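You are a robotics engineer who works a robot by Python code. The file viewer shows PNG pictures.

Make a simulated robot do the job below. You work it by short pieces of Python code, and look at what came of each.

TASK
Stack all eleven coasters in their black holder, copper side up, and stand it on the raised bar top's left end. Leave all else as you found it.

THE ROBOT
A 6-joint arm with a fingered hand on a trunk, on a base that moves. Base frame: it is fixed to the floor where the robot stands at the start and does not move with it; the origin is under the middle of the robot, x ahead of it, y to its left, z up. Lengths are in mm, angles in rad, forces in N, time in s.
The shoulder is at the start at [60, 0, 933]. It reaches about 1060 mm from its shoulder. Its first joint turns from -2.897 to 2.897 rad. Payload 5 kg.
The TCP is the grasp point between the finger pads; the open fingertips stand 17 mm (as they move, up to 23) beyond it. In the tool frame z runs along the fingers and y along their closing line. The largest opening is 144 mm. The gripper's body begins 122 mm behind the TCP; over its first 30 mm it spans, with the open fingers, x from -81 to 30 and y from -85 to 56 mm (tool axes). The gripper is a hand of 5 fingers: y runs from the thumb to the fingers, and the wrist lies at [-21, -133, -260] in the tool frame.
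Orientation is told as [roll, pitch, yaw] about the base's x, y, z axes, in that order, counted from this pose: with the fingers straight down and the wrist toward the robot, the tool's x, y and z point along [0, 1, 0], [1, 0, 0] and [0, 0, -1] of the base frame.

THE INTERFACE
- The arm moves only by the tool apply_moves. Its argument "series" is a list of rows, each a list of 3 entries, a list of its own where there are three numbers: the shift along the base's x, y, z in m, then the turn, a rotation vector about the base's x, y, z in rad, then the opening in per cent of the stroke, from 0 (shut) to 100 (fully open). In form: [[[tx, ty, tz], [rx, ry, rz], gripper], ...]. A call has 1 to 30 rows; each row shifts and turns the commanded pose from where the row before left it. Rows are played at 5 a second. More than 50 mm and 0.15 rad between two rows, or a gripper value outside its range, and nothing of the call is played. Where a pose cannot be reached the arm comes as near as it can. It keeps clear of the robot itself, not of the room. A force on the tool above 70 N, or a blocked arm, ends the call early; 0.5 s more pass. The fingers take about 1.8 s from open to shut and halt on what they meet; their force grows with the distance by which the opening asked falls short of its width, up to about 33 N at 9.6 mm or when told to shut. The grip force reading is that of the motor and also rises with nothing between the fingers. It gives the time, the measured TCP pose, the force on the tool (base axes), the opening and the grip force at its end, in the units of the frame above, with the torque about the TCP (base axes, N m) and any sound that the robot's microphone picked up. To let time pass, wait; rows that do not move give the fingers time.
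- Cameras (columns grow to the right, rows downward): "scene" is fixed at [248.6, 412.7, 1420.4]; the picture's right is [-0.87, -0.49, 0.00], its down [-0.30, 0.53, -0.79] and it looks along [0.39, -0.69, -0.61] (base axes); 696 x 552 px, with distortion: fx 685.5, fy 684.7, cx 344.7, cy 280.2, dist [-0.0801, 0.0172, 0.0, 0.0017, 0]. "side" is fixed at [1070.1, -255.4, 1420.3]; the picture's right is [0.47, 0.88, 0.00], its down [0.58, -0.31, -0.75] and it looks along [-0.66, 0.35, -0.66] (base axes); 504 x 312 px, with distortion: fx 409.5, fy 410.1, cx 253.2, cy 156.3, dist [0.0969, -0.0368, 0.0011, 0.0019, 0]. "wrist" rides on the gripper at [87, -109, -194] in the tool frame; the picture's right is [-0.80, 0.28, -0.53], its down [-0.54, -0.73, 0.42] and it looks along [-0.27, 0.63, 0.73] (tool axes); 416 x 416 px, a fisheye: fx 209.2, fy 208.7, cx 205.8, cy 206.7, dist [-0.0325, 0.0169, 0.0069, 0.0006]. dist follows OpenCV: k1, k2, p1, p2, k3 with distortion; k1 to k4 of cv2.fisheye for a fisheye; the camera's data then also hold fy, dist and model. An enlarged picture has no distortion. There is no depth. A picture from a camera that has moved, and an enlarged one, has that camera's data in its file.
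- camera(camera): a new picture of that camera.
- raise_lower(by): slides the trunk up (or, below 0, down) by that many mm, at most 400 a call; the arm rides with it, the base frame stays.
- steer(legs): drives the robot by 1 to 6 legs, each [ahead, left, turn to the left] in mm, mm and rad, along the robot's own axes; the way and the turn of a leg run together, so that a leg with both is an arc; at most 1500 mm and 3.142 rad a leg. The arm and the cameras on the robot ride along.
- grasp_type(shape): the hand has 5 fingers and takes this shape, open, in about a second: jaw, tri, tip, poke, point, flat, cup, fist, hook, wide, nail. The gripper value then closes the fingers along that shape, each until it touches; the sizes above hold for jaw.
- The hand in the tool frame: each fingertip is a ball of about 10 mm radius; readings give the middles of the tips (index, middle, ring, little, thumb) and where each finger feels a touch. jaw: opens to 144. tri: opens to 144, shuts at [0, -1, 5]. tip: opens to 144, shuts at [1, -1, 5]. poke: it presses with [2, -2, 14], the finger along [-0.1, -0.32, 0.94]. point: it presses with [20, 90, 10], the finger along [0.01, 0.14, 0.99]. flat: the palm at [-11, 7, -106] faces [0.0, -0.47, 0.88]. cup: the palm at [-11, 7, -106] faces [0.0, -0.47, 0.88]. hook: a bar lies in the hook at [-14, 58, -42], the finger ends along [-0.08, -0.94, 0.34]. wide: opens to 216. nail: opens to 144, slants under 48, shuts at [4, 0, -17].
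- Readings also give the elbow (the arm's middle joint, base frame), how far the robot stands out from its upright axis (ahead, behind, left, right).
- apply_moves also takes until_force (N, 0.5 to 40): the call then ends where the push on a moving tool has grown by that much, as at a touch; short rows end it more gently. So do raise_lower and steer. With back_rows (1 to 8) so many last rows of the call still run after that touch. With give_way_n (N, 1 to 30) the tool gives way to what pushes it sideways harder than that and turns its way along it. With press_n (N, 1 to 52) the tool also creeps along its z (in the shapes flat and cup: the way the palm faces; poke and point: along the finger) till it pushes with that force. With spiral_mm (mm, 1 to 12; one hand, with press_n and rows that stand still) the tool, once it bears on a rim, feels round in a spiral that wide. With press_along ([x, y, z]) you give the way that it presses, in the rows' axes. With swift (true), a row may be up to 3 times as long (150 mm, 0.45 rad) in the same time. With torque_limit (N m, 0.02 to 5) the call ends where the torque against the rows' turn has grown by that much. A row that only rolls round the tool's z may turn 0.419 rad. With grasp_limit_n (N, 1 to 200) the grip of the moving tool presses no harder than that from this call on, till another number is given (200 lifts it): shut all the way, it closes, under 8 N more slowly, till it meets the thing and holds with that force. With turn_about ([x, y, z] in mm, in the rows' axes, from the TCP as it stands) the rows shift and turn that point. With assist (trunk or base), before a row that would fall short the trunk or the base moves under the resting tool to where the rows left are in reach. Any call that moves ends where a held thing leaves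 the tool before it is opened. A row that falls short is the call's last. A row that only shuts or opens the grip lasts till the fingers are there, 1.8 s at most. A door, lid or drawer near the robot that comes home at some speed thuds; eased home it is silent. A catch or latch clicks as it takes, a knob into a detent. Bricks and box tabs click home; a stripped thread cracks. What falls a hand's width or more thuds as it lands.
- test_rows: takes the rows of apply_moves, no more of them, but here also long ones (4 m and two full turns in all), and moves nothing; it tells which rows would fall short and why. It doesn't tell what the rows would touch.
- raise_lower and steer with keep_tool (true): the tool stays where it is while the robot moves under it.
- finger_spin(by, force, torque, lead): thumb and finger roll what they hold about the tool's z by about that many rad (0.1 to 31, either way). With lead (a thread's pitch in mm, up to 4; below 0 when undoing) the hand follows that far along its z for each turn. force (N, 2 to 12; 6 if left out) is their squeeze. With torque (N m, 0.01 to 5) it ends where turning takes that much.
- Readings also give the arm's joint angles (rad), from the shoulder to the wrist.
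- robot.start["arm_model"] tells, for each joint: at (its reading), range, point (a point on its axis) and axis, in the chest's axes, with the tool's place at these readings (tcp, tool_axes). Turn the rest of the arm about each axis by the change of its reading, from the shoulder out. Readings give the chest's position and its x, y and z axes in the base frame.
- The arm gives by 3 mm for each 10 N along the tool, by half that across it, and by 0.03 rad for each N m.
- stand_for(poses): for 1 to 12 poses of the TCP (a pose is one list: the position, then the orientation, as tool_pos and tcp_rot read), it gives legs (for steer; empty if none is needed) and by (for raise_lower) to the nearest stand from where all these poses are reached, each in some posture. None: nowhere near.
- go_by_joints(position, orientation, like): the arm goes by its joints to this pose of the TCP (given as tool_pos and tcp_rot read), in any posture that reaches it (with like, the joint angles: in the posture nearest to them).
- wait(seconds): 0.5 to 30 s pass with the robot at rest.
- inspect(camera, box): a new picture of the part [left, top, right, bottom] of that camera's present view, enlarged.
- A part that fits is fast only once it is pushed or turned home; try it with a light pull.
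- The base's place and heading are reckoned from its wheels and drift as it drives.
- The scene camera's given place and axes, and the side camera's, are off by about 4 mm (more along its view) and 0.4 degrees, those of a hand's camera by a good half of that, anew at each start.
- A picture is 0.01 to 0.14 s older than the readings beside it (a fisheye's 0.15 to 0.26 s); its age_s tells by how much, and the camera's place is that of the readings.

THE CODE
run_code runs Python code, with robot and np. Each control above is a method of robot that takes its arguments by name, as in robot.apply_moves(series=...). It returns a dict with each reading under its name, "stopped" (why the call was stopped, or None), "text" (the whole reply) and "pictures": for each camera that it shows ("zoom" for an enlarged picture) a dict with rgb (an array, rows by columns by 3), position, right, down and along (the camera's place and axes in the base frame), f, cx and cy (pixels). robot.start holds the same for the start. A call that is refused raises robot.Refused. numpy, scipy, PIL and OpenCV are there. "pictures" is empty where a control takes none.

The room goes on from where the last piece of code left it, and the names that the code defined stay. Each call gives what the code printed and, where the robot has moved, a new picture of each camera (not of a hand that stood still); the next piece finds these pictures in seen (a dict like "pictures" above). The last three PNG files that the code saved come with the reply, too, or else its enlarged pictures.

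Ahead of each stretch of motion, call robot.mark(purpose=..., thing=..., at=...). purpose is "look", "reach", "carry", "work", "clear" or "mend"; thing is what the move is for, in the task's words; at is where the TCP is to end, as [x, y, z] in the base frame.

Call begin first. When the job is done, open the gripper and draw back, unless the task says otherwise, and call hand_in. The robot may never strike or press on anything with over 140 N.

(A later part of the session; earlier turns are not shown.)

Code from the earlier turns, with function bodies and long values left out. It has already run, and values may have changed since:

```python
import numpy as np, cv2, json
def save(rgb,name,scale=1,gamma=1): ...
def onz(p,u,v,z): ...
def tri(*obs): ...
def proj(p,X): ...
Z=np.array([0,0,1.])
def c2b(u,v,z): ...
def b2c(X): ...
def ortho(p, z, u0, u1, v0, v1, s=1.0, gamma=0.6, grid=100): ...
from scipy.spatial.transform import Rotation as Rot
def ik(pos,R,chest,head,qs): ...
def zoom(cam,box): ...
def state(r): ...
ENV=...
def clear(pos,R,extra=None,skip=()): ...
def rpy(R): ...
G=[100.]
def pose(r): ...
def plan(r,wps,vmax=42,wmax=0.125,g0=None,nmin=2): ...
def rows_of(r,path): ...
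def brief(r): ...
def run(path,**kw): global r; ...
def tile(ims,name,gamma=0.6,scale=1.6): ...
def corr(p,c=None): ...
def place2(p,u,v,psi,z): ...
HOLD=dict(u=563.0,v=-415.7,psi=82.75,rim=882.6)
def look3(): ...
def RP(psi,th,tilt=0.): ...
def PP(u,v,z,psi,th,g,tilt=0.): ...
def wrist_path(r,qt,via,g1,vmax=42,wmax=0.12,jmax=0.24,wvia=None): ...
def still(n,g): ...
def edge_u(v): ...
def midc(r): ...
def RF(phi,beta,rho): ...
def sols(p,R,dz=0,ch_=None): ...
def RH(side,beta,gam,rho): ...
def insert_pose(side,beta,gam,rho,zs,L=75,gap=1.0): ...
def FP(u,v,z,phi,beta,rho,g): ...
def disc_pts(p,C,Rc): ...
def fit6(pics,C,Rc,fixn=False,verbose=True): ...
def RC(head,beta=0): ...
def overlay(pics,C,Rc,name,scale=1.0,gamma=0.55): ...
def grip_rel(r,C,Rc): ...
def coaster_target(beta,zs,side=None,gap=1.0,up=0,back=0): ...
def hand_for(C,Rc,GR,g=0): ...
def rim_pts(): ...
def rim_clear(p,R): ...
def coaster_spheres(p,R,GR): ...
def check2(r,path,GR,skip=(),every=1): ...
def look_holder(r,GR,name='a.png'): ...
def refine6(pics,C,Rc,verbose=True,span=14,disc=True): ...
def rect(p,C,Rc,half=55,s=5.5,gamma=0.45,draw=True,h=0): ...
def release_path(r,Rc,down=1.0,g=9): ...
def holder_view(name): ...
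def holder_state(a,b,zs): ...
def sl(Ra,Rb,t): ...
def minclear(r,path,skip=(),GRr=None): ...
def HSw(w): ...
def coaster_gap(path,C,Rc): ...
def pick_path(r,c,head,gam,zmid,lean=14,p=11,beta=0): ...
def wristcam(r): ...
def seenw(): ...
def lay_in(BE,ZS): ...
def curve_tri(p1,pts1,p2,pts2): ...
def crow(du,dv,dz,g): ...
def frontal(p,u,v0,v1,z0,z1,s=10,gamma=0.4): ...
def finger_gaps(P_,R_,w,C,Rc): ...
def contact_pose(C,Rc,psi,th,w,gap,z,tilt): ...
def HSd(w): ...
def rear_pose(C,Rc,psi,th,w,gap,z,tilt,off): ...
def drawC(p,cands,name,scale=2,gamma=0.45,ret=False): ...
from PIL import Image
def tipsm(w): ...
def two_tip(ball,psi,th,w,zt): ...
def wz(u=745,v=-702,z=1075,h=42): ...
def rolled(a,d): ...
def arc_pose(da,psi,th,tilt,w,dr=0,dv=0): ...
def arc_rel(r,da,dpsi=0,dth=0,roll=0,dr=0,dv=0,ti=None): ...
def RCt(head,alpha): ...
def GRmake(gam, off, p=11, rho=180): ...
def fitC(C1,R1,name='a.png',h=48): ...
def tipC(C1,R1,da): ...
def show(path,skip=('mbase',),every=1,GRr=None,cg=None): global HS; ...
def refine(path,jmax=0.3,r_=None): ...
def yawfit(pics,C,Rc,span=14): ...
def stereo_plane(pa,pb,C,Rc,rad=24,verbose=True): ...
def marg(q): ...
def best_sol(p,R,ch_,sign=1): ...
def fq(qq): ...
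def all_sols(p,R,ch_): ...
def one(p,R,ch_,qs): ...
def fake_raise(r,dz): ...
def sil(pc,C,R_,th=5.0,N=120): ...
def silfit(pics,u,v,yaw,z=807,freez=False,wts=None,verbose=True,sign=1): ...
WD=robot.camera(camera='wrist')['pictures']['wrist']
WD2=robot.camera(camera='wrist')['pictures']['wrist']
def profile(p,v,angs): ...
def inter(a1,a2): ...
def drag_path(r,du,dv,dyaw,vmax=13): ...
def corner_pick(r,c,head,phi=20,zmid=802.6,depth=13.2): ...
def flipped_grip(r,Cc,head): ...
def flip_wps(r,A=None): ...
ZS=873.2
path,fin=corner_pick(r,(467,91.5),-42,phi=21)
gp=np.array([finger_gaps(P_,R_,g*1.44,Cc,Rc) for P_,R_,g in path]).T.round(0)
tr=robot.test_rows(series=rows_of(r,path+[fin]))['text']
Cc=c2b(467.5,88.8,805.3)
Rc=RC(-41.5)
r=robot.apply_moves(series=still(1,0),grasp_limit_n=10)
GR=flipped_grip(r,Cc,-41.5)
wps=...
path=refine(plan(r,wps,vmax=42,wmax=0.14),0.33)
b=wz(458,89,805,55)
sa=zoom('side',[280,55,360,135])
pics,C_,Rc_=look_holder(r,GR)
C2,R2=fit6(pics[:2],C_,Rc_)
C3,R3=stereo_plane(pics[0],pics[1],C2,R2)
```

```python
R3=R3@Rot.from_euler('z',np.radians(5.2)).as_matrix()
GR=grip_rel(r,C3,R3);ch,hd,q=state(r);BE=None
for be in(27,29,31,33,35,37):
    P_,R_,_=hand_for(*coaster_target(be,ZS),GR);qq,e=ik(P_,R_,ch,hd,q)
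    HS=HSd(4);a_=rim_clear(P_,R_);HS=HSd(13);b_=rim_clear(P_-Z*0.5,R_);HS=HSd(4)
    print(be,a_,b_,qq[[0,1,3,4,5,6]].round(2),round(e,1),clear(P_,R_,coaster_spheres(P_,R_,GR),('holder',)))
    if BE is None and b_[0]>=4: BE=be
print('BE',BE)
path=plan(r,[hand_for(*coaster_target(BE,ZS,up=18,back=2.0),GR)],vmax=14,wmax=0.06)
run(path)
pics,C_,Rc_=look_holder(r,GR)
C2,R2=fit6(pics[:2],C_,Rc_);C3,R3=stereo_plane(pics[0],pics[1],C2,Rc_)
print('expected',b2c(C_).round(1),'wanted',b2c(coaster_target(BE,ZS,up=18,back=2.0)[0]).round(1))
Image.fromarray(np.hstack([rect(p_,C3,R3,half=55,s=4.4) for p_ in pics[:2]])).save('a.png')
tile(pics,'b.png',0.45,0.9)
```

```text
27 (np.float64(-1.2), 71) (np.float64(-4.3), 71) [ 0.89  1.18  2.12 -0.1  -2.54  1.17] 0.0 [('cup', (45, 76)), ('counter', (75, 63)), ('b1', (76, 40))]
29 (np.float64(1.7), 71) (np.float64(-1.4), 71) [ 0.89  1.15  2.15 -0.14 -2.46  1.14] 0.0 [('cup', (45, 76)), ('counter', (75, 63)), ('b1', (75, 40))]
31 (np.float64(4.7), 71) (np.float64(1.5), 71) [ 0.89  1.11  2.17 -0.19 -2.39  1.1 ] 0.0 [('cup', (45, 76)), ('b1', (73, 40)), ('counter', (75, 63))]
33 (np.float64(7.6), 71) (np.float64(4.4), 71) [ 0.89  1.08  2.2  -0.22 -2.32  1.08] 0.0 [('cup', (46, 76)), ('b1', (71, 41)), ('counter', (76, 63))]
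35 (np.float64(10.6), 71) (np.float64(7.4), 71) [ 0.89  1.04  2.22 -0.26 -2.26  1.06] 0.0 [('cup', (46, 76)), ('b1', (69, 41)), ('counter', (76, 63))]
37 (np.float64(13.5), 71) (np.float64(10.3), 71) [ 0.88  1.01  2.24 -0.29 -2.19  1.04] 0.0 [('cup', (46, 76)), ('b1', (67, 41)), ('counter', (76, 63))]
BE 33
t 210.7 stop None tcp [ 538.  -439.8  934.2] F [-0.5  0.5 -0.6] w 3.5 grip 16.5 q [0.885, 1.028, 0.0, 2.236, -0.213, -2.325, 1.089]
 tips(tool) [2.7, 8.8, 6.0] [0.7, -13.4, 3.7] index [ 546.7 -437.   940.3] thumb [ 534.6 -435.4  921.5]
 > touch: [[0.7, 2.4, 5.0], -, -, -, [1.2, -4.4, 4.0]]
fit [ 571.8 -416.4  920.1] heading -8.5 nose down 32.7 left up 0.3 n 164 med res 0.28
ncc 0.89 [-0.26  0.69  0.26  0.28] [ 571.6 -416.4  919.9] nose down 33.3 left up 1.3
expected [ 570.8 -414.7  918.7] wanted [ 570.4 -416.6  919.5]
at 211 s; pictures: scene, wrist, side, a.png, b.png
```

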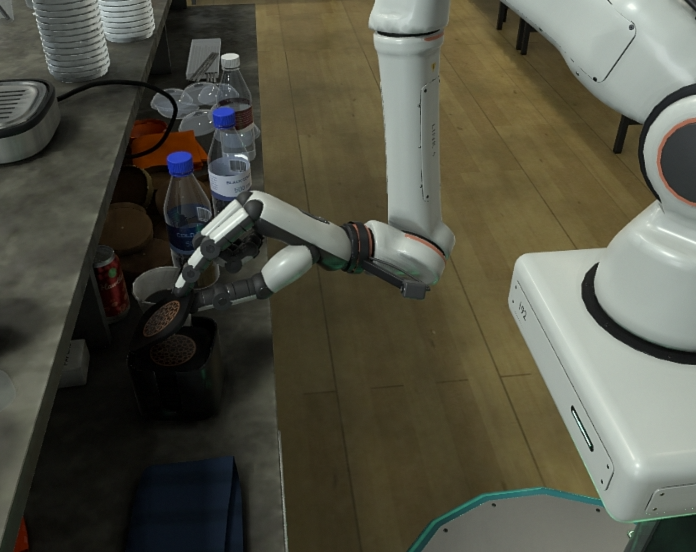

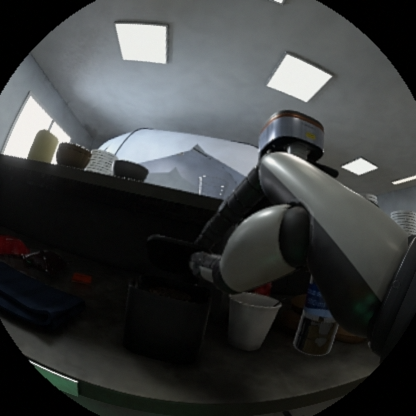

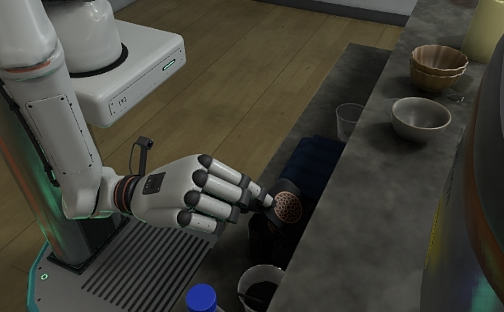

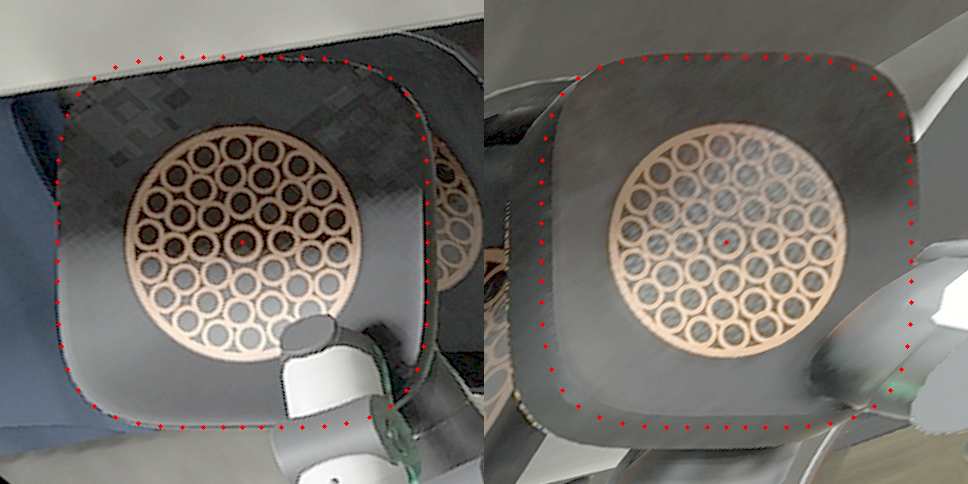

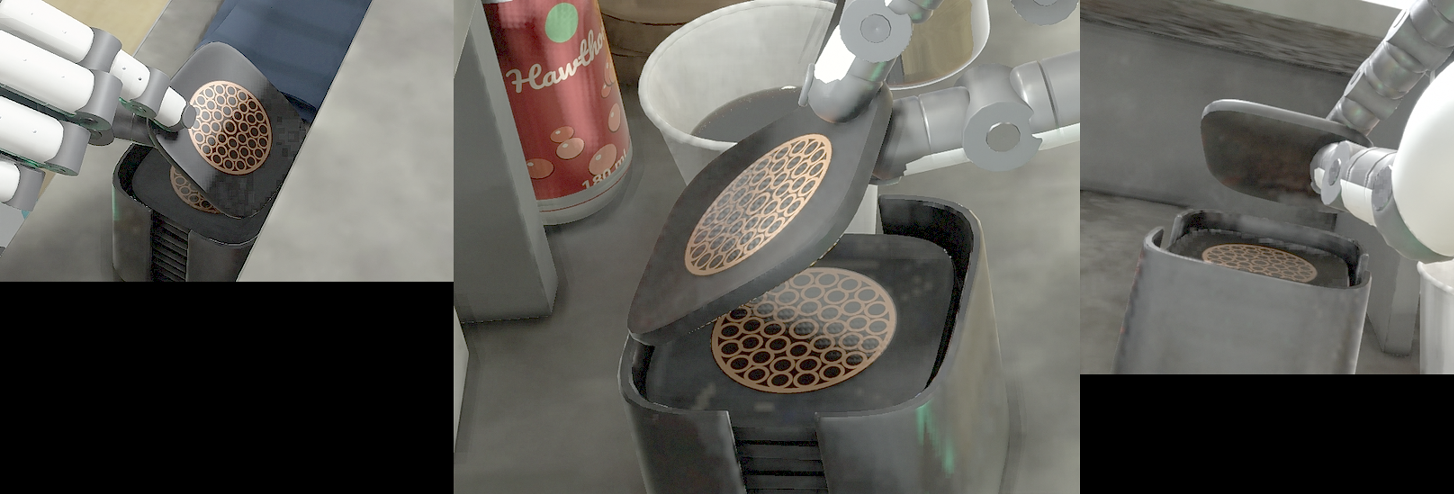

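```python
GR=grip_rel(r,C3,sl(Rc_,R3,0.3))
wps=[hand_for(*coaster_target(BE,ZS,up=6,back=1.8),GR),hand_for(*coaster_target(BE,ZS,up=-0.3,back=0.8),GR)]
run(plan(r,wps,vmax=8))
p,R=pose(r);print('coaster at',b2c(p+R@GR[0]).round(1),'wanted',b2c(coaster_target(BE,ZS)[0]).round(1))
pics,C_,Rc_=look_holder(r,GR);C2,R2=fit6(pics[:2],C_,Rc_);tile(pics,'b.png',0.45,0.9)
```

```text
t 211.9 stop None tcp [ 539.7 -441.1  916.9] F [ 1.  -0.3 -0.1] w 3.5 grip 16.4 q [0.888, 1.072, 0.0, 2.199, -0.237, -2.309, 1.066]
 tips(tool) [2.7, 8.8, 6.0] [0.7, -13.4, 3.7] index [ 548.4 -438.1  922.9] thumb [ 536.2 -436.7  904.2]
 > touch: [[0.6, 1.1, 5.7], -, -, -, [1.2, -4.0, 4.2]]
coaster at [ 573.1 -417.5  902.1] wanted [ 572.3 -416.9  901.5]
fit [ 571.4 -416.4  901.7] heading -9.1 nose down 33.4 left up -0.6 n 170 med res 0.21
at 212 s; pictures: scene, wrist, side, b.png
```

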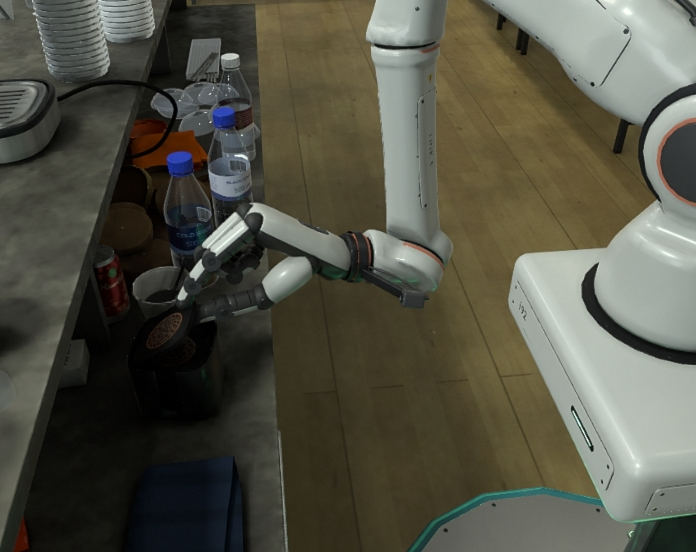

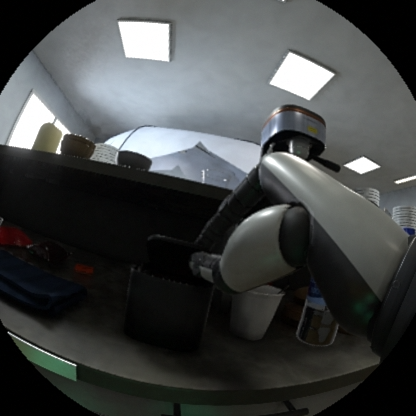

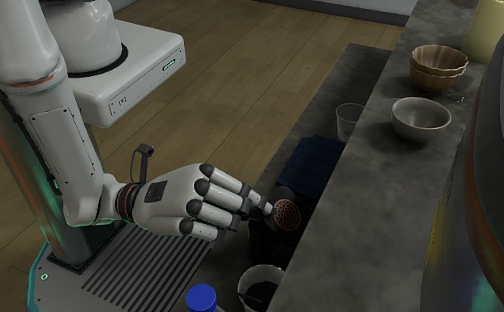

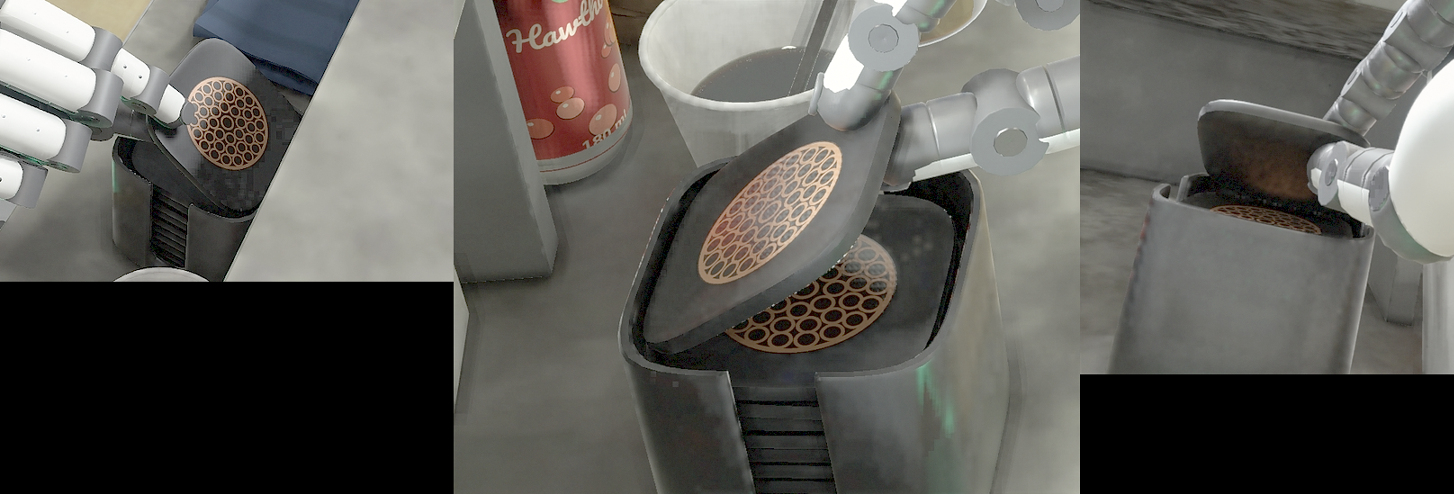

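```python
p,R=pose(r);path=[(P_+c2b(0.6,-1.2,0),R_,g) for P_,R_,g in release_path(r,R@GR[1],down=0.8)]
robot.mark(purpose='clear',thing='last coaster, turned copper side up',at=path[-1][0].tolist())
run(path)
a_,b_=holder_view('a.png');holder_state(a_,b_,880)
```

```text
t 213.8 stop None tcp [ 511.1 -437.9  933.5] F [-0.1  0.1  0. ] w 13.6 grip 0.0 q [0.956, 1.019, 0.0, 2.279, -0.307, -2.314, 1.038]
 tips(tool) [0.5, 16.3, 6.7] [-0.4, -18.5, 4.0] index [ 524.6 -438.1  944.9] thumb [ 505.7 -433.5  915.9]
fit [ 567.1 -412.8  879.8] heading -6.8 nose down 0.4 left up -0.2 n 180 med res 0.2
at 214 s; pictures: scene, wrist, side, a.png
```

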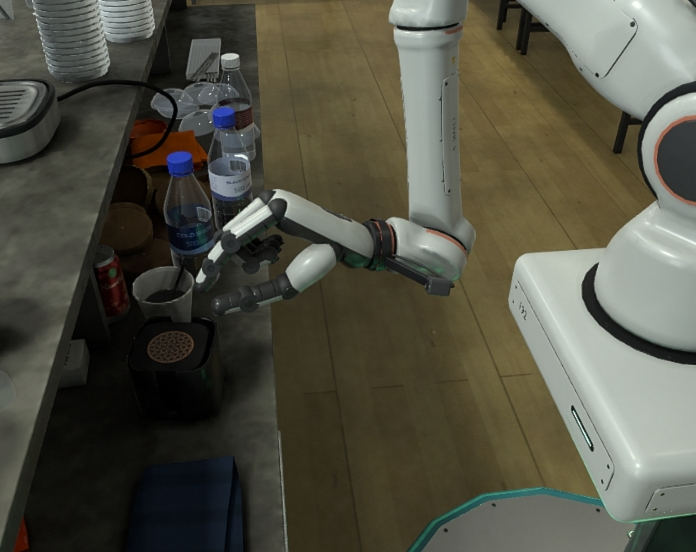

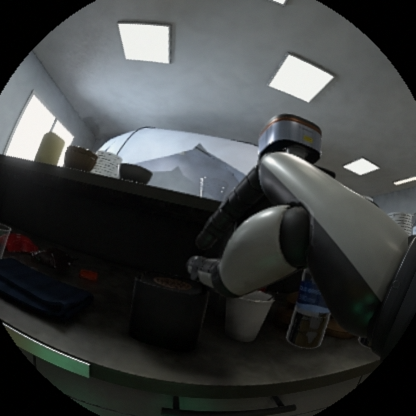

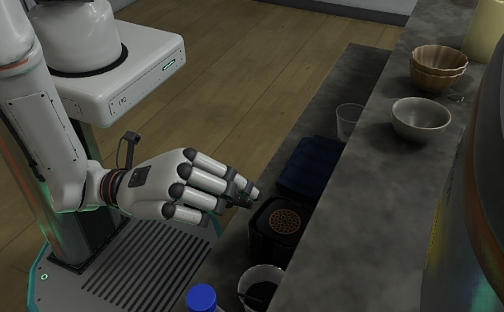

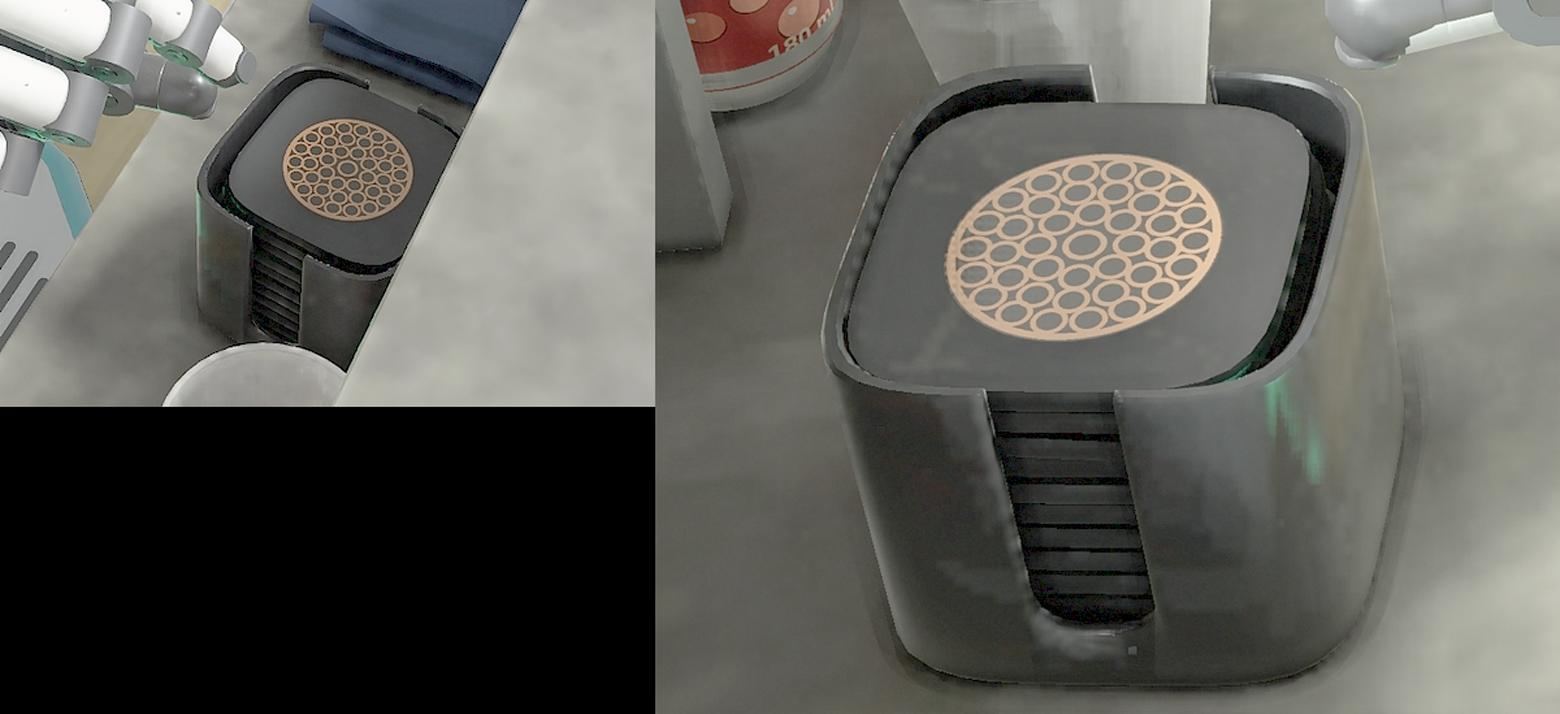

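```python
f=1.9
for nm,p_,px in(('WD',WD,[(676,198),(689,204)]),('WD2',WD2,[(1460-790,189),(1472-790,194)])):
    for (x,y),z in zip(px,(995,1020)): print(nm,z,b2c(onz(corr(p_),x/f,y/f,z)).round(0))
print('tri',[b2c((lambda X_:X_[0] if isinstance(X_,tuple) else X_)(tri((corr(WD),a_[0]/f,a_[1]/f),(corr(WD2),b_[0]/f,b_[1]/f)))).round(0) for a_,b_ in(((676,198),(670,189)),((689,204),(682,194)))])
ch,hd,q=state(r)
def HP(u,v,z,phi,lean,g): return (c2b(u,v,z),RF(phi,90-lean,0),g)
qs=q.copy()
for t in [HP(535,-425,935,8,35,85),HP(560,-416,920,-7,14,85),HP(563,-416,862,-7.25,9,85),HP(555,-400,885,-7,9,0),HP(545,-330,905,-9,9,0),HP(542,-260,920,-14,9,0),HP(540,-190,950,-16,9,0),HP(538,-120,1000,-14,9,0),HP(538,-60,1060,-9,9,0),HP(545,-20,1112,-5,9,0)]:
    qs,e=ik(t[0],t[1],ch,hd,qs);print(b2c(t[0]).round(0),fq(qs),round(e,1))
ch2=ch+c2b(0,300,0)
for t in [HP(660,330,1112,-2,9,0),HP(790,352,1112,0,9,0),HP(790,352,1081,0,9,0),HP(780,352,1180,0,9,0)]:
    qs,e=ik(t[0],t[1],ch2,hd,qs);print(b2c(t[0]).round(0),fq(qs),round(e,1))
```

```text
WD 995 [617. 415. 995.]
WD 1020 [ 642.  443. 1020.]
WD2 995 [621. 422. 995.]
WD2 1020 [ 634.  438. 1020.]
tri [array([627., 427., 998.]), array([ 626.,  428., 1014.])]
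[ 535. -425.  935.]  0.73  0.49  2.51 -0.52 -1.38  0.51  m0.05 0.0
[ 560. -416.  920.]  0.40  0.29  2.46 -0.28 -0.61  0.36  m0.11 0.0
[ 563. -416.  862.]  0.38  0.46  2.37 -0.22 -0.59  0.31  m0.19 0.0
[ 555. -400.  885.]  0.35  0.37  2.42 -0.22 -0.54  0.31  m0.14 0.0
[ 545. -330.  905.]  0.13  0.26  2.51  0.18 -0.50  0.10  m0.05 0.0
[ 542. -260.  920.] -0.14  0.21  2.52  0.83 -0.51 -0.24  m0.05 0.0
[ 540. -190.  950.] -0.37  0.15  2.46  1.39 -0.56 -0.58  m0.10 0.0
[ 538. -120. 1000.] -0.54  0.08  2.37  1.84 -0.63 -0.92  m0.19 0.0
[ 538.  -60. 1060.] -0.64  0.01  2.26  2.13 -0.69 -1.22  m0.31 0.0
[ 545.  -20. 1112.] -0.69 -0.01  2.14  2.33 -0.75 -1.44  m0.43 0.0
[ 660.  330. 1112.] -0.61  0.30  1.76  2.42 -0.68 -1.68  m0.44 0.0
[ 790.  352. 1112.] -0.51  0.63  1.27  2.67 -0.72 -2.02  m0.19 0.0
[ 790.  352. 1081.] -0.51  0.65  1.30  2.60 -0.66 -1.97  m0.26 0.0
[ 780.  352. 1180.] -0.52  0.56  1.20  2.80 -0.85 -2.10  m0.06 0.0
at 214 s; pictures: none, as the robot has not moved
```

```python
robot.mark(purpose='reach',thing='black holder with the coasters',at=c2b(563,-416,860).tolist())
r=robot.grasp_type(shape='tri');G[0]=100;brief(r);print(r['fingertips'],r['width'])
a_,b_=holder_view('a.png')
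w=robot.camera(camera='wrist')['pictures']['wrist']
```

```text
t 214.7 stop None tcp [ 511.3 -437.9  933.3] F [ 1.  -0.5  0.6] w 135.3 grip 0.1 q [0.956, 1.019, 0.0, 2.278, -0.309, -2.314, 1.04]
 tips(tool) [10.4, 77.9, 6.4] [0.2, -82.3, 3.2] index [ 551.9 -440.2 1000.8] thumb [ 474.2 -421.7  861.6]
[[10.4, 77.9, 6.4], [-12.5, 75.7, 6.0], [-34.7, -10.2, -78.5], [-51.9, -12.4, -87.6], [0.2, -82.3, 3.2]] 135.3
at 215 s; pictures: scene, wrist, side, a.png
```

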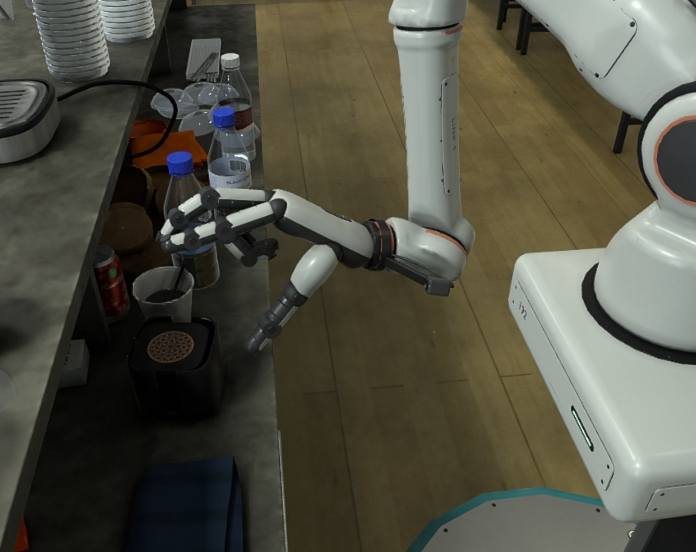

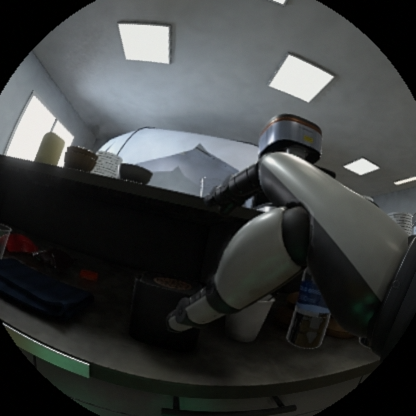

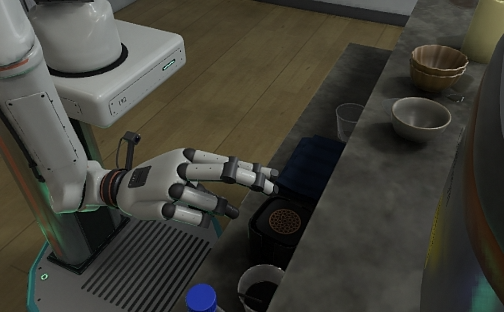

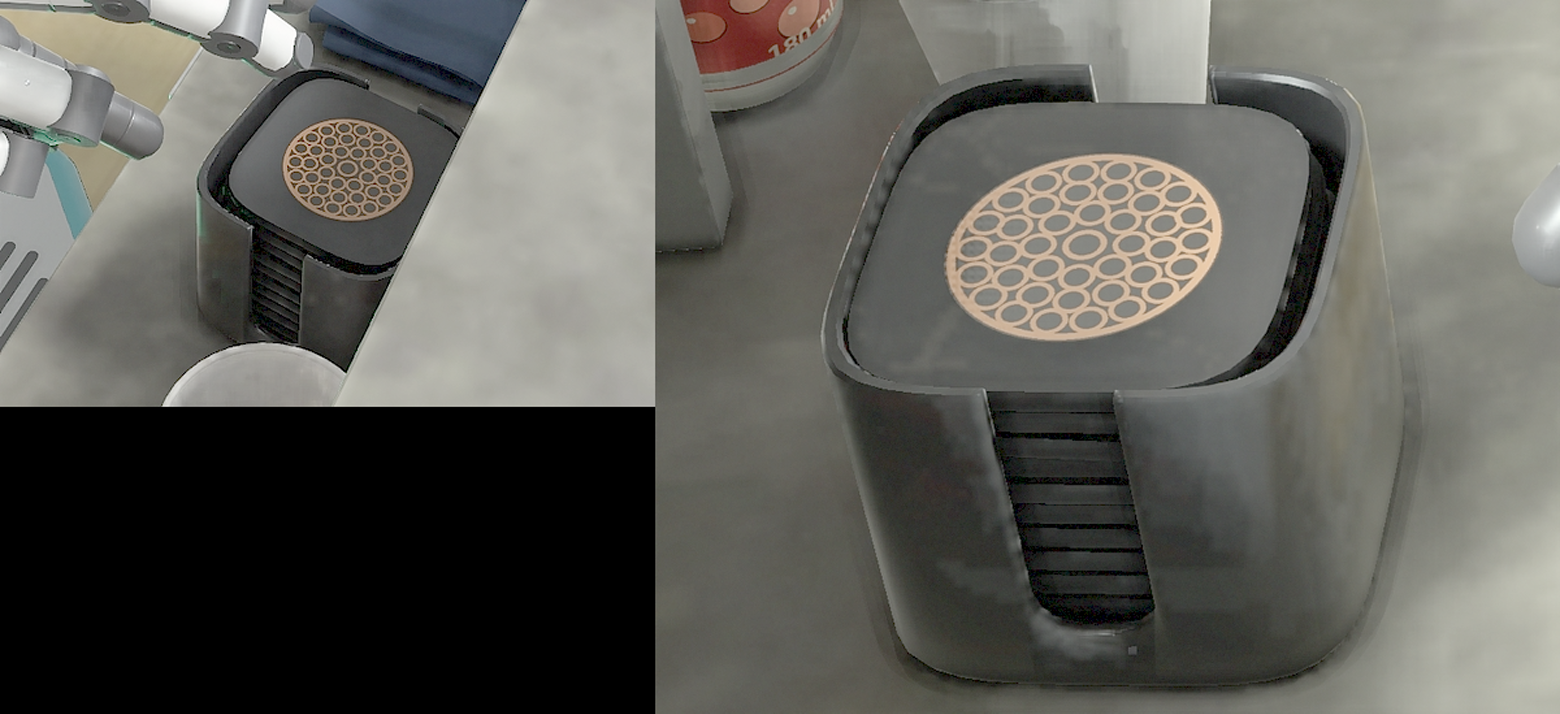

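```python
s_=zoom('scene',[40,280,200,440]);save(s_['rgb'],'a.png',1.4,0.42)
im=ortho(corr(s_),801,490,720,-560,-330,s=4,gamma=0.42,grid=20);Image.fromarray(im).save('b.png')
```

```text
at 215 s; pictures: a.png, b.png
```

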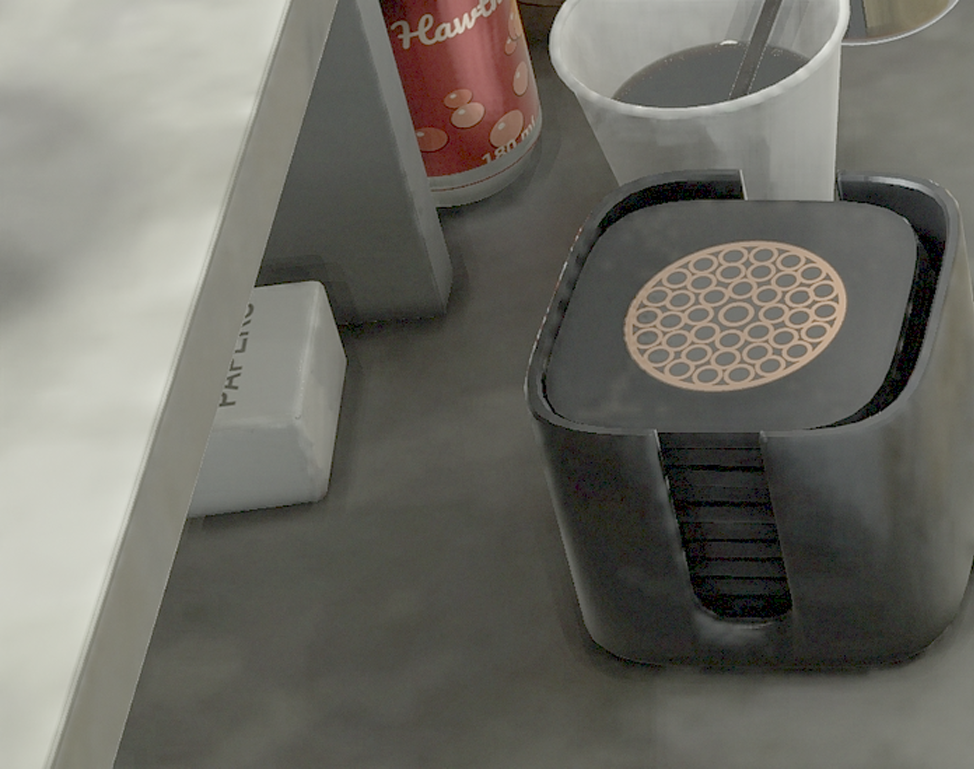

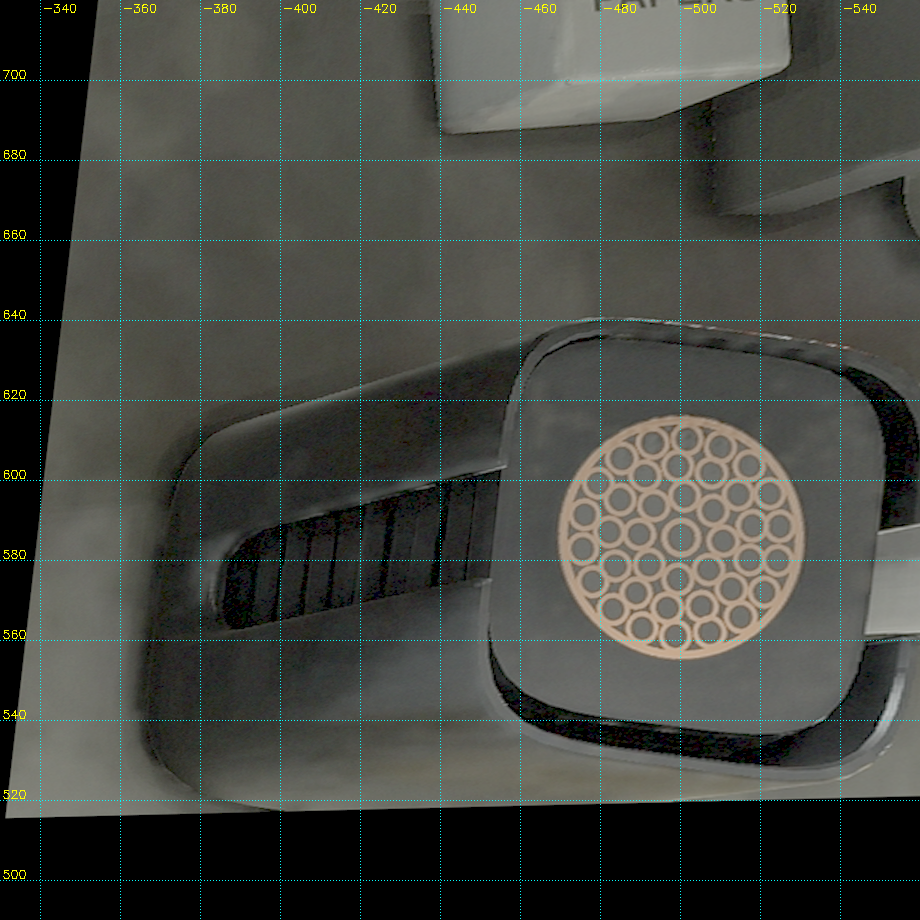

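```python
def toolview(p,r,x0,y0,y1,z0,z1,s=4,gamma=0.55):
    P_,R_=pose(r);yy=np.arange(y1,y0,-1/s);zz=np.arange(z0,z1,1/s);YY,ZZ=np.meshgrid(yy,zz)
    X_=P_+x0*R_[:,0]+YY[...,None]*R_[:,1]+ZZ[...,None]*R_[:,2];q=proj(corr(p),X_.reshape(-1,3)).reshape(*YY.shape,2).astype(np.float32)
    im=cv2.remap(p['rgb'],q[...,0],q[...,1],cv2.INTER_CUBIC);im=(255*(im/255.)**gamma).astype(np.uint8).copy()
    for g in range(int(y0),int(y1)):
        if g%20==0: x=int((y1-g)*s);im[::6,x]=(0,255,255);cv2.putText(im,str(g),(x+2,12),0,0.45,(255,255,0),1)
    for g in range(int(z0),int(z1)):
        if g%20==0: y=int((g-z0)*s);im[y,::6]=(0,255,255);cv2.putText(im,str(g),(2,y-2),0,0.45,(255,255,0),1)
    return im
s_=zoom('scene',[140,170,350,370])
Image.fromarray(np.hstack([toolview(s_,r,10,20,110,-140,30,5),toolview(s_,r,0,-110,-20,-140,30,5)])).save('a.png')
P_,R_=pose(r);print(R_.T@(corr(s_)['position']-P_))
```

```text
Traceback (most recent call last):
  File "code166", line 11, in <module>
    Image.fromarray(np.hstack([toolview(s_,r,10,20,110,-140,30,5),toolview(s_,r,0,-110,-20,-140,30,5)])).save('a.png')
                               ~~~~~~~~^^^^^^^^^^^^^^^^^^^^^^^^^^
  File "code166", line 6, in toolview
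    if g%20==0: x=int((y1-g)*s);im[::6,x]=(0,255,255);cv2.putText(im,str(g),(x+2,12),0,0.45,(255,255,0),1)
                                ~~^^^^^^^
IndexError: index 450 is out of bounds for axis 1 with size 450
at 215 s; pictures: 427_zoom.png
```

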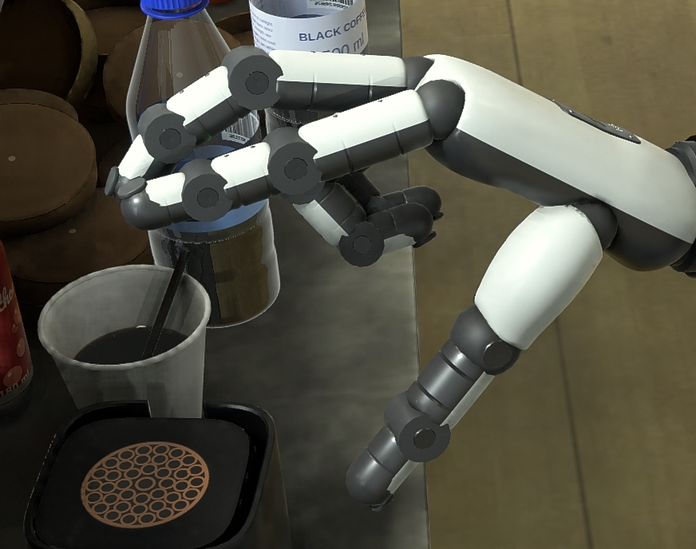

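```python
Image.fromarray(np.hstack([toolview(s_,r,17,21,115,-139,30,5),toolview(s_,r,-5,21,115,-139,30,5),toolview(s_,r,7,-109,-15,-139,30,5)])).save('a.png')
P_,R_=pose(r);print(R_.T@(corr(s_)['position']-P_))
```

```text
[746.17 269.79 -36.04]
at 215 s; pictures: a.png
```

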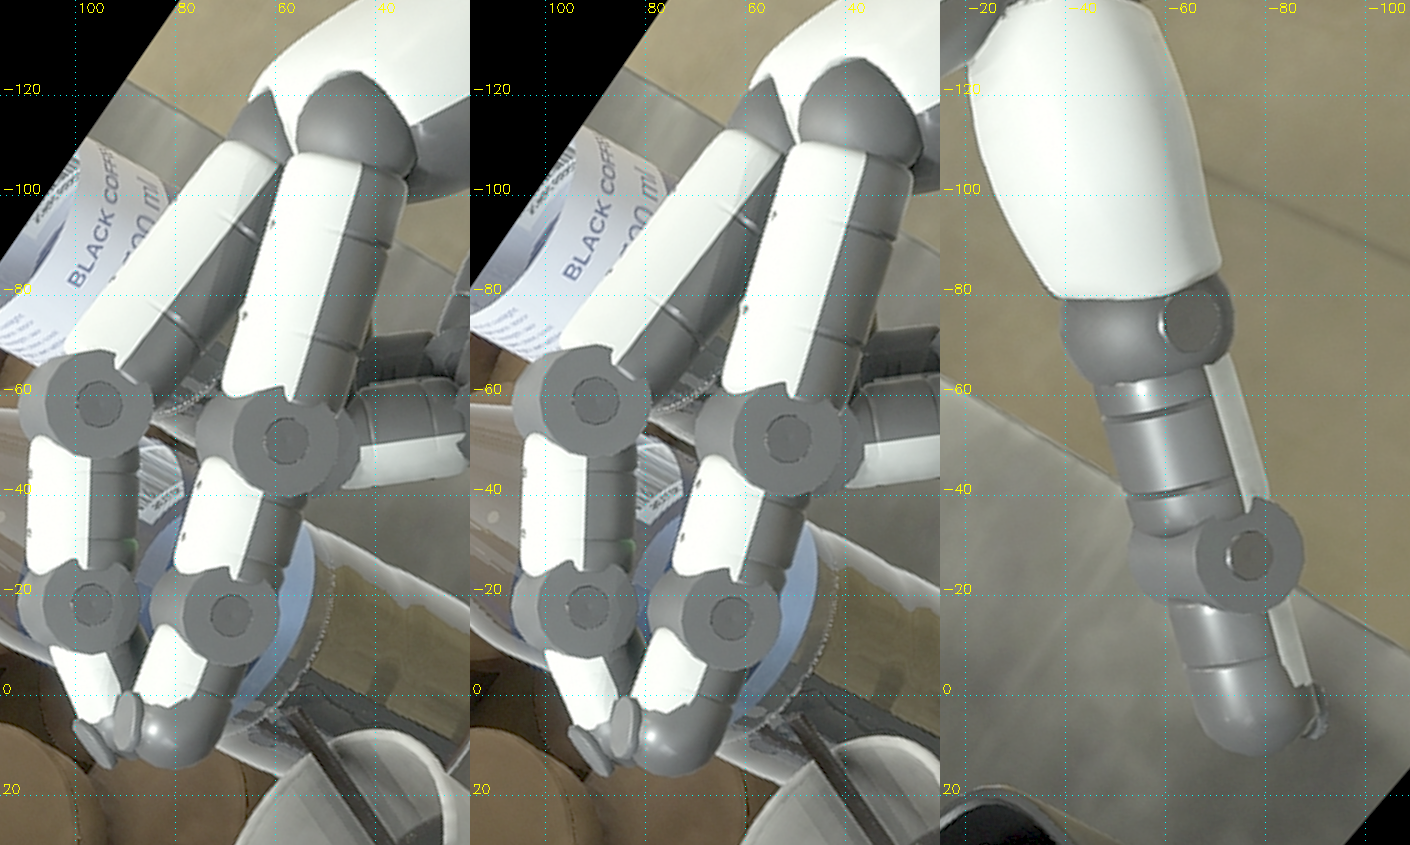

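```python
HSd_tip=HSd
def HSd(w):
    s=HSw(w).copy();s[0,0]=10;s[2,0]=10;s[3,0]=10
    s[9]=[-14,0.32*w+49,-56,11.5];s[10]=[-13,w/2+22,-18,10.5];s[17]=[-15,53,-114,13]
    s=np.vstack([s,[-12.5,w/2+9,6,9]]);ex=[]
    for i,j in((2,3),(3,4),(9,17),(11,16),(13,15),(9,10),(11,12),(13,14),(5,6),(6,7),(15,18),(18,19),(0,2),(1,5),(10,27)):
        for t in(.25,.5,.75): ex.append(s[i]*(1-t)+s[j]*t)
    return np.vstack([s,ex])
def holder_gap(P_,R_,w,H=None):
    s=HSd(w);Rh=RC(HOLD['psi']-90);X_=(P_+s[:,:3]@R_.T-c2b(HOLD['u'],HOLD['v'],0))@Rh
    q=np.abs(X_[:,:2])-(48.3-22);d2=np.linalg.norm(np.maximum(q,0),axis=1)+np.minimum(q.max(1),0)-22;dz=X_[:,2]-HOLD['rim']
    d=np.hypot(np.maximum(d2,0),np.maximum(dz,0))+np.minimum(np.maximum(d2,dz),0)-s[:,3];return round(float(d.min()),1),int(d.argmin())
ENV['box']=('b',(686,-500,800),(760,-438,830));ENV['div']=('b',(665,-528,800),(1000,-506,1000));ENV['bar']=('b',(629,-2000,995),(1010,432,1020))
ENV['counter']=('b',(448,-2000,790),(1000,432,801))
hd_=HOLD['psi']-90
wps=[HP(527,-430,934,13,42,92),HP(551,-419,915,0,22,88),HP(562.5,-415.7,888,hd_,9,85),HP(563.3,-415.7,862,hd_,6,83)]
path=refine(plan(r,wps,vmax=20,wmax=0.11),0.25);show(path,skip=('holder',));print([holder_gap(P_,R_,g*1.44) for P_,R_,g in path])
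print(robot.test_rows(series=rows_of(r,path))['text'][:300])
```

```text
0 [ 512. -437.  933.] 99 [ 0.96  0.99  2.29 -0.37 -2.24  0.96] dq 0.08 e 0.0 [('counter', (52, 1)), ('band', (58, 1)), ('bar', (59, 27))] 
1 [ 514. -436.  934.] 98 [ 0.95  0.92  2.32 -0.46 -2.11  0.84] dq 0.14 e 0.0 [('counter', (53, 1)), ('bar', (55, 27)), ('band', (59, 1))] 
2 [ 517. -435.  934.] 96 [ 0.94  0.84  2.36 -0.53 -1.97  0.73] dq 0.14 e 0.0 [('bar', (49, 27)), ('counter', (56, 1)), ('band', (62, 1))] 
3 [ 520. -433.  934.] 95 [ 0.91  0.75  2.4  -0.57 -1.82  0.64] dq 0.15 e 0.0 [('bar', (43, 27)), ('counter', (60, 1)), ('band', (66, 1))] 
4 [ 525. -431.  934.] 93 [ 0.86  0.65  2.44 -0.6  -1.66  0.57] dq 0.16 e 0.0 [('bar', (37, 72)), ('counter', (66, 1)), ('band', (72, 1))] 
5 [ 531. -428.  933.] 91 [ 0.8   0.56  2.47 -0.59 -1.49  0.52] dq 0.17 e 0.0 [('bar', (28, 71)), ('counter', (71, 1)), ('band', (77, 1))] 
6 [ 537. -425.  929.] 90 [ 0.72  0.49  2.5  -0.53 -1.33  0.49] dq 0.16 e 0.0 [('bar', (18, 10)), ('counter', (72, 1)), ('band', (79, 1))] 
7 [ 543. -422.  924.] 89 [ 0.63  0.43  2.51 -0.46 -1.17  0.47] dq 0.16 e 0.0 [('bar', (11, 45)), ('counter', (72, 1)), ('band', (79, 1))] 
8 [ 549. -420.  917.] 88 [ 0.55  0.39  2.51 -0.4  -1.    0.44] dq 0.17 e 0.0 [('bar', (6, 44)), ('counter', (72, 1)), ('div', (76, 10))] 
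9 [ 555. -418.  910.] 87 [ 0.48  0.36  2.48 -0.35 -0.82  0.41] dq 0.18 e 0.0 [('bar', (-3, 9)), ('div', (70, 10)), ('counter', (71, 1))] 
10 [ 559. -416.  901.] 86 [ 0.42  0.36  2.44 -0.31 -0.64  0.37] dq 0.17 e 0.0 [('bar', (0, 34)), ('div', (65, 10)), ('counter', (68, 1))] 
11 [ 563. -416.  884.] 85 [ 0.38  0.39  2.38 -0.3  -0.51  0.34] dq 0.14 e 0.0 [('bar', (8, 35)), ('counter', (58, 1)), ('div', (60, 9))] 
12 [ 563. -416.  869.] 83 [ 0.37  0.43  2.35 -0.29 -0.48  0.33] dq 0.04 e 0.0 [('bar', (15, 36)), ('counter', (45, 1)), ('cup', (54, 11))] 
13 [ 563. -416.  862.] 83 [ 0.37  0.45  2.34 -0.29 -0.48  0.33] dq 0.02 e 0.0 [('bar', (18, 17)), ('counter', (39, 1)), ('cup', (49, 11))] 
[(26.2, 1), (26.9, 1), (27.7, 1), (27.8, 1), (26.9, 1), (25.1, 1), (23.1, 1), (21.3, 1), (19.0, 1), (16.3, 1), (13.3, 1), (9.3, 68), (5.7, 66), (3.0, 2)]
every row is in reach
fingertips at the last pose, as now bent (base frame): [[763.0, 45.0, 865.0], [778.0, 25.0, 865.0], [702.0, -43.0, 939.0], [708.0, -60.0, 949.0], [629.0, -43.0, 851.0]]
at 215 s; pictures: scene, wrist, side
```

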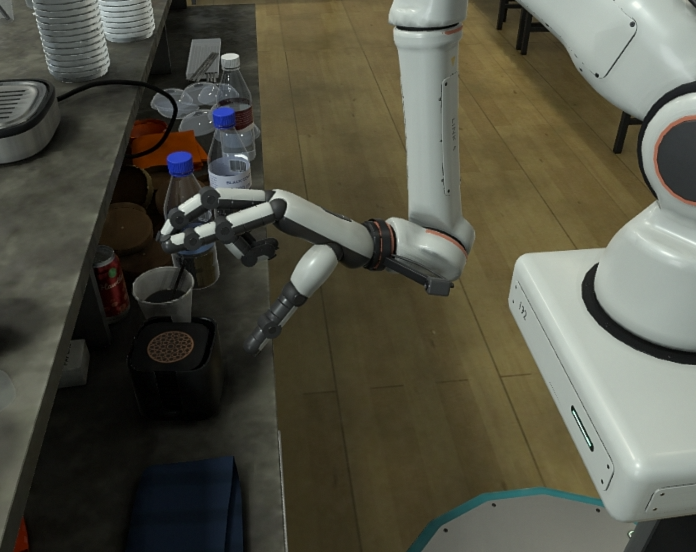

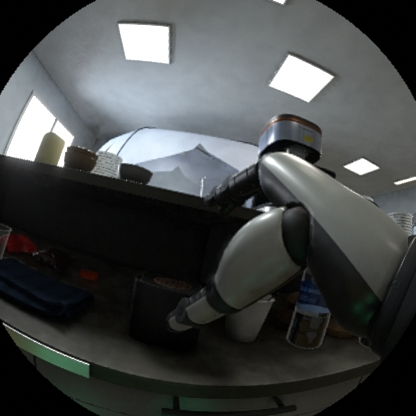

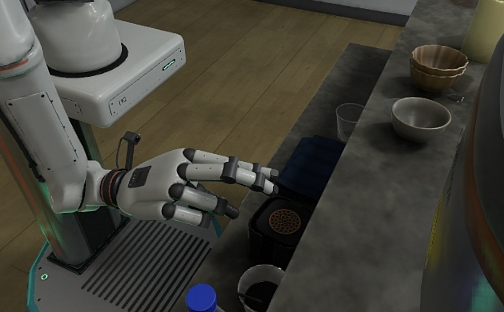

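```python
wps=[HP(526,-430,912,13,43,93),HP(547,-420,888,1,25,89),HP(560,-416,871,hd_+1,12,86),HP(564,-415.8,862,hd_,6,84)]
path=refine(plan(r,wps,vmax=20,wmax=0.11),0.25);show(path,skip=('holder',));print([holder_gap(P_,R_,g*1.44) for P_,R_,g in path])
```

```text
0 [ 512. -437.  932.] 99 [ 0.96  0.99  2.29 -0.37 -2.25  0.96] dq 0.08 e 0.0 [('counter', (50, 1)), ('band', (57, 1)), ('bar', (60, 27))] 
1 [ 514. -436.  929.] 98 [ 0.95  0.93  2.31 -0.46 -2.12  0.83] dq 0.13 e 0.0 [('counter', (48, 1)), ('band', (54, 1)), ('bar', (55, 27))] 
2 [ 517. -435.  925.] 97 [ 0.94  0.87  2.34 -0.52 -1.98  0.71] dq 0.13 e 0.0 [('counter', (46, 1)), ('bar', (51, 27)), ('band', (53, 1))] 
3 [ 520. -433.  920.] 95 [ 0.91  0.8   2.38 -0.56 -1.84  0.61] dq 0.14 e 0.0 [('counter', (45, 1)), ('bar', (47, 72)), ('band', (52, 1))] 
4 [ 525. -431.  913.] 93 [ 0.86  0.72  2.41 -0.57 -1.69  0.53] dq 0.15 e 0.0 [('bar', (41, 70)), ('counter', (45, 1)), ('band', (51, 1))] 
5 [ 531. -427.  906.] 92 [ 0.79  0.65  2.45 -0.53 -1.54  0.47] dq 0.15 e 0.0 [('bar', (33, 10)), ('counter', (44, 1)), ('band', (50, 1))] 
6 [ 537. -424.  900.] 91 [ 0.71  0.59  2.48 -0.45 -1.4   0.45] dq 0.14 e 0.0 [('bar', (29, 44)), ('counter', (43, 1)), ('band', (49, 1))] 
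7 [ 543. -422.  893.] 90 [ 0.63  0.54  2.5  -0.37 -1.26  0.42] dq 0.15 e 0.0 [('bar', (23, 9)), ('counter', (42, 1)), ('band', (48, 1))] 
8 [ 548. -419.  886.] 89 [ 0.54  0.5   2.49 -0.3  -1.08  0.39] dq 0.17 e 0.0 [('bar', (18, 9)), ('counter', (41, 1)), ('band', (48, 1))] 
9 [ 554. -417.  880.] 87 [ 0.47  0.46  2.47 -0.25 -0.9   0.36] dq 0.18 e 0.0 [('bar', (20, 34)), ('counter', (41, 1)), ('band', (49, 1))] 
10 [ 559. -416.  872.] 86 [ 0.41  0.45  2.42 -0.22 -0.71  0.33] dq 0.19 e 0.0 [('bar', (20, 35)), ('counter', (40, 1)), ('band', (50, 1))] 
11 [ 563. -416.  865.] 85 [ 0.38  0.45  2.37 -0.26 -0.55  0.32] dq 0.16 e 0.0 [('bar', (18, 36)), ('counter', (39, 1)), ('band', (50, 1))] 
12 [ 564. -416.  862.] 84 [ 0.37  0.45  2.34 -0.29 -0.48  0.33] dq 0.07 e 0.0 [('bar', (17, 17)), ('counter', (39, 1)), ('cup', (49, 11))] 
[(26.2, 1), (26.8, 1), (27.6, 1), (27.9, 1), (27.1, 1), (25.6, 1), (24.1, 1), (22.5, 1), (18.7, 0), (9.5, 0), (6.6, 65), (4.5, 2), (4.2, 2)]
at 215 s; pictures: none, as the robot has not moved
```

```python
wps=[HP(526,-430,912,13,43,93),HP(548,-420,889,1,25,90),HP(562,-416,872,hd_+1,12,88),HP(564.5,-415.8,862,hd_,6,85)]
path=refine(plan(r,wps,vmax=20,wmax=0.11),0.25);print([holder_gap(P_,R_,g*1.44)[0] for P_,R_,g in path])
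run(path,grasp_limit_n=200);print(r['fingertips'])
s_=zoom('scene',[90,230,290,430]);save(s_['rgb'],'a.png',1.4,0.45)
```

```text
[26.2, 26.9, 27.7, 28.0, 27.2, 25.6, 24.0, 22.2, 19.7, 12.7, 10.0, 6.4, 5.1]
t 218.0 stop None tcp [ 564.2 -415.8  862.6] F [-0.4  0.6  0.1] w 124.9 grip 0.0 q [0.38, 0.452, 0.0, 2.337, -0.307, -0.487, 0.335]
 tips(tool) [11.9, 71.0, 5.2] [0.4, -72.5, 4.6] index [ 636.2 -412.7  865.1] thumb [ 493.2 -406.6  850.2]
[[11.9, 71.0, 5.2], [-12.8, 69.2, 6.0], [-35.2, -9.8, -78.8], [-50.3, -10.9, -88.3], [0.4, -72.5, 4.6]]
at 218 s; pictures: scene, wrist, side, a.png
```

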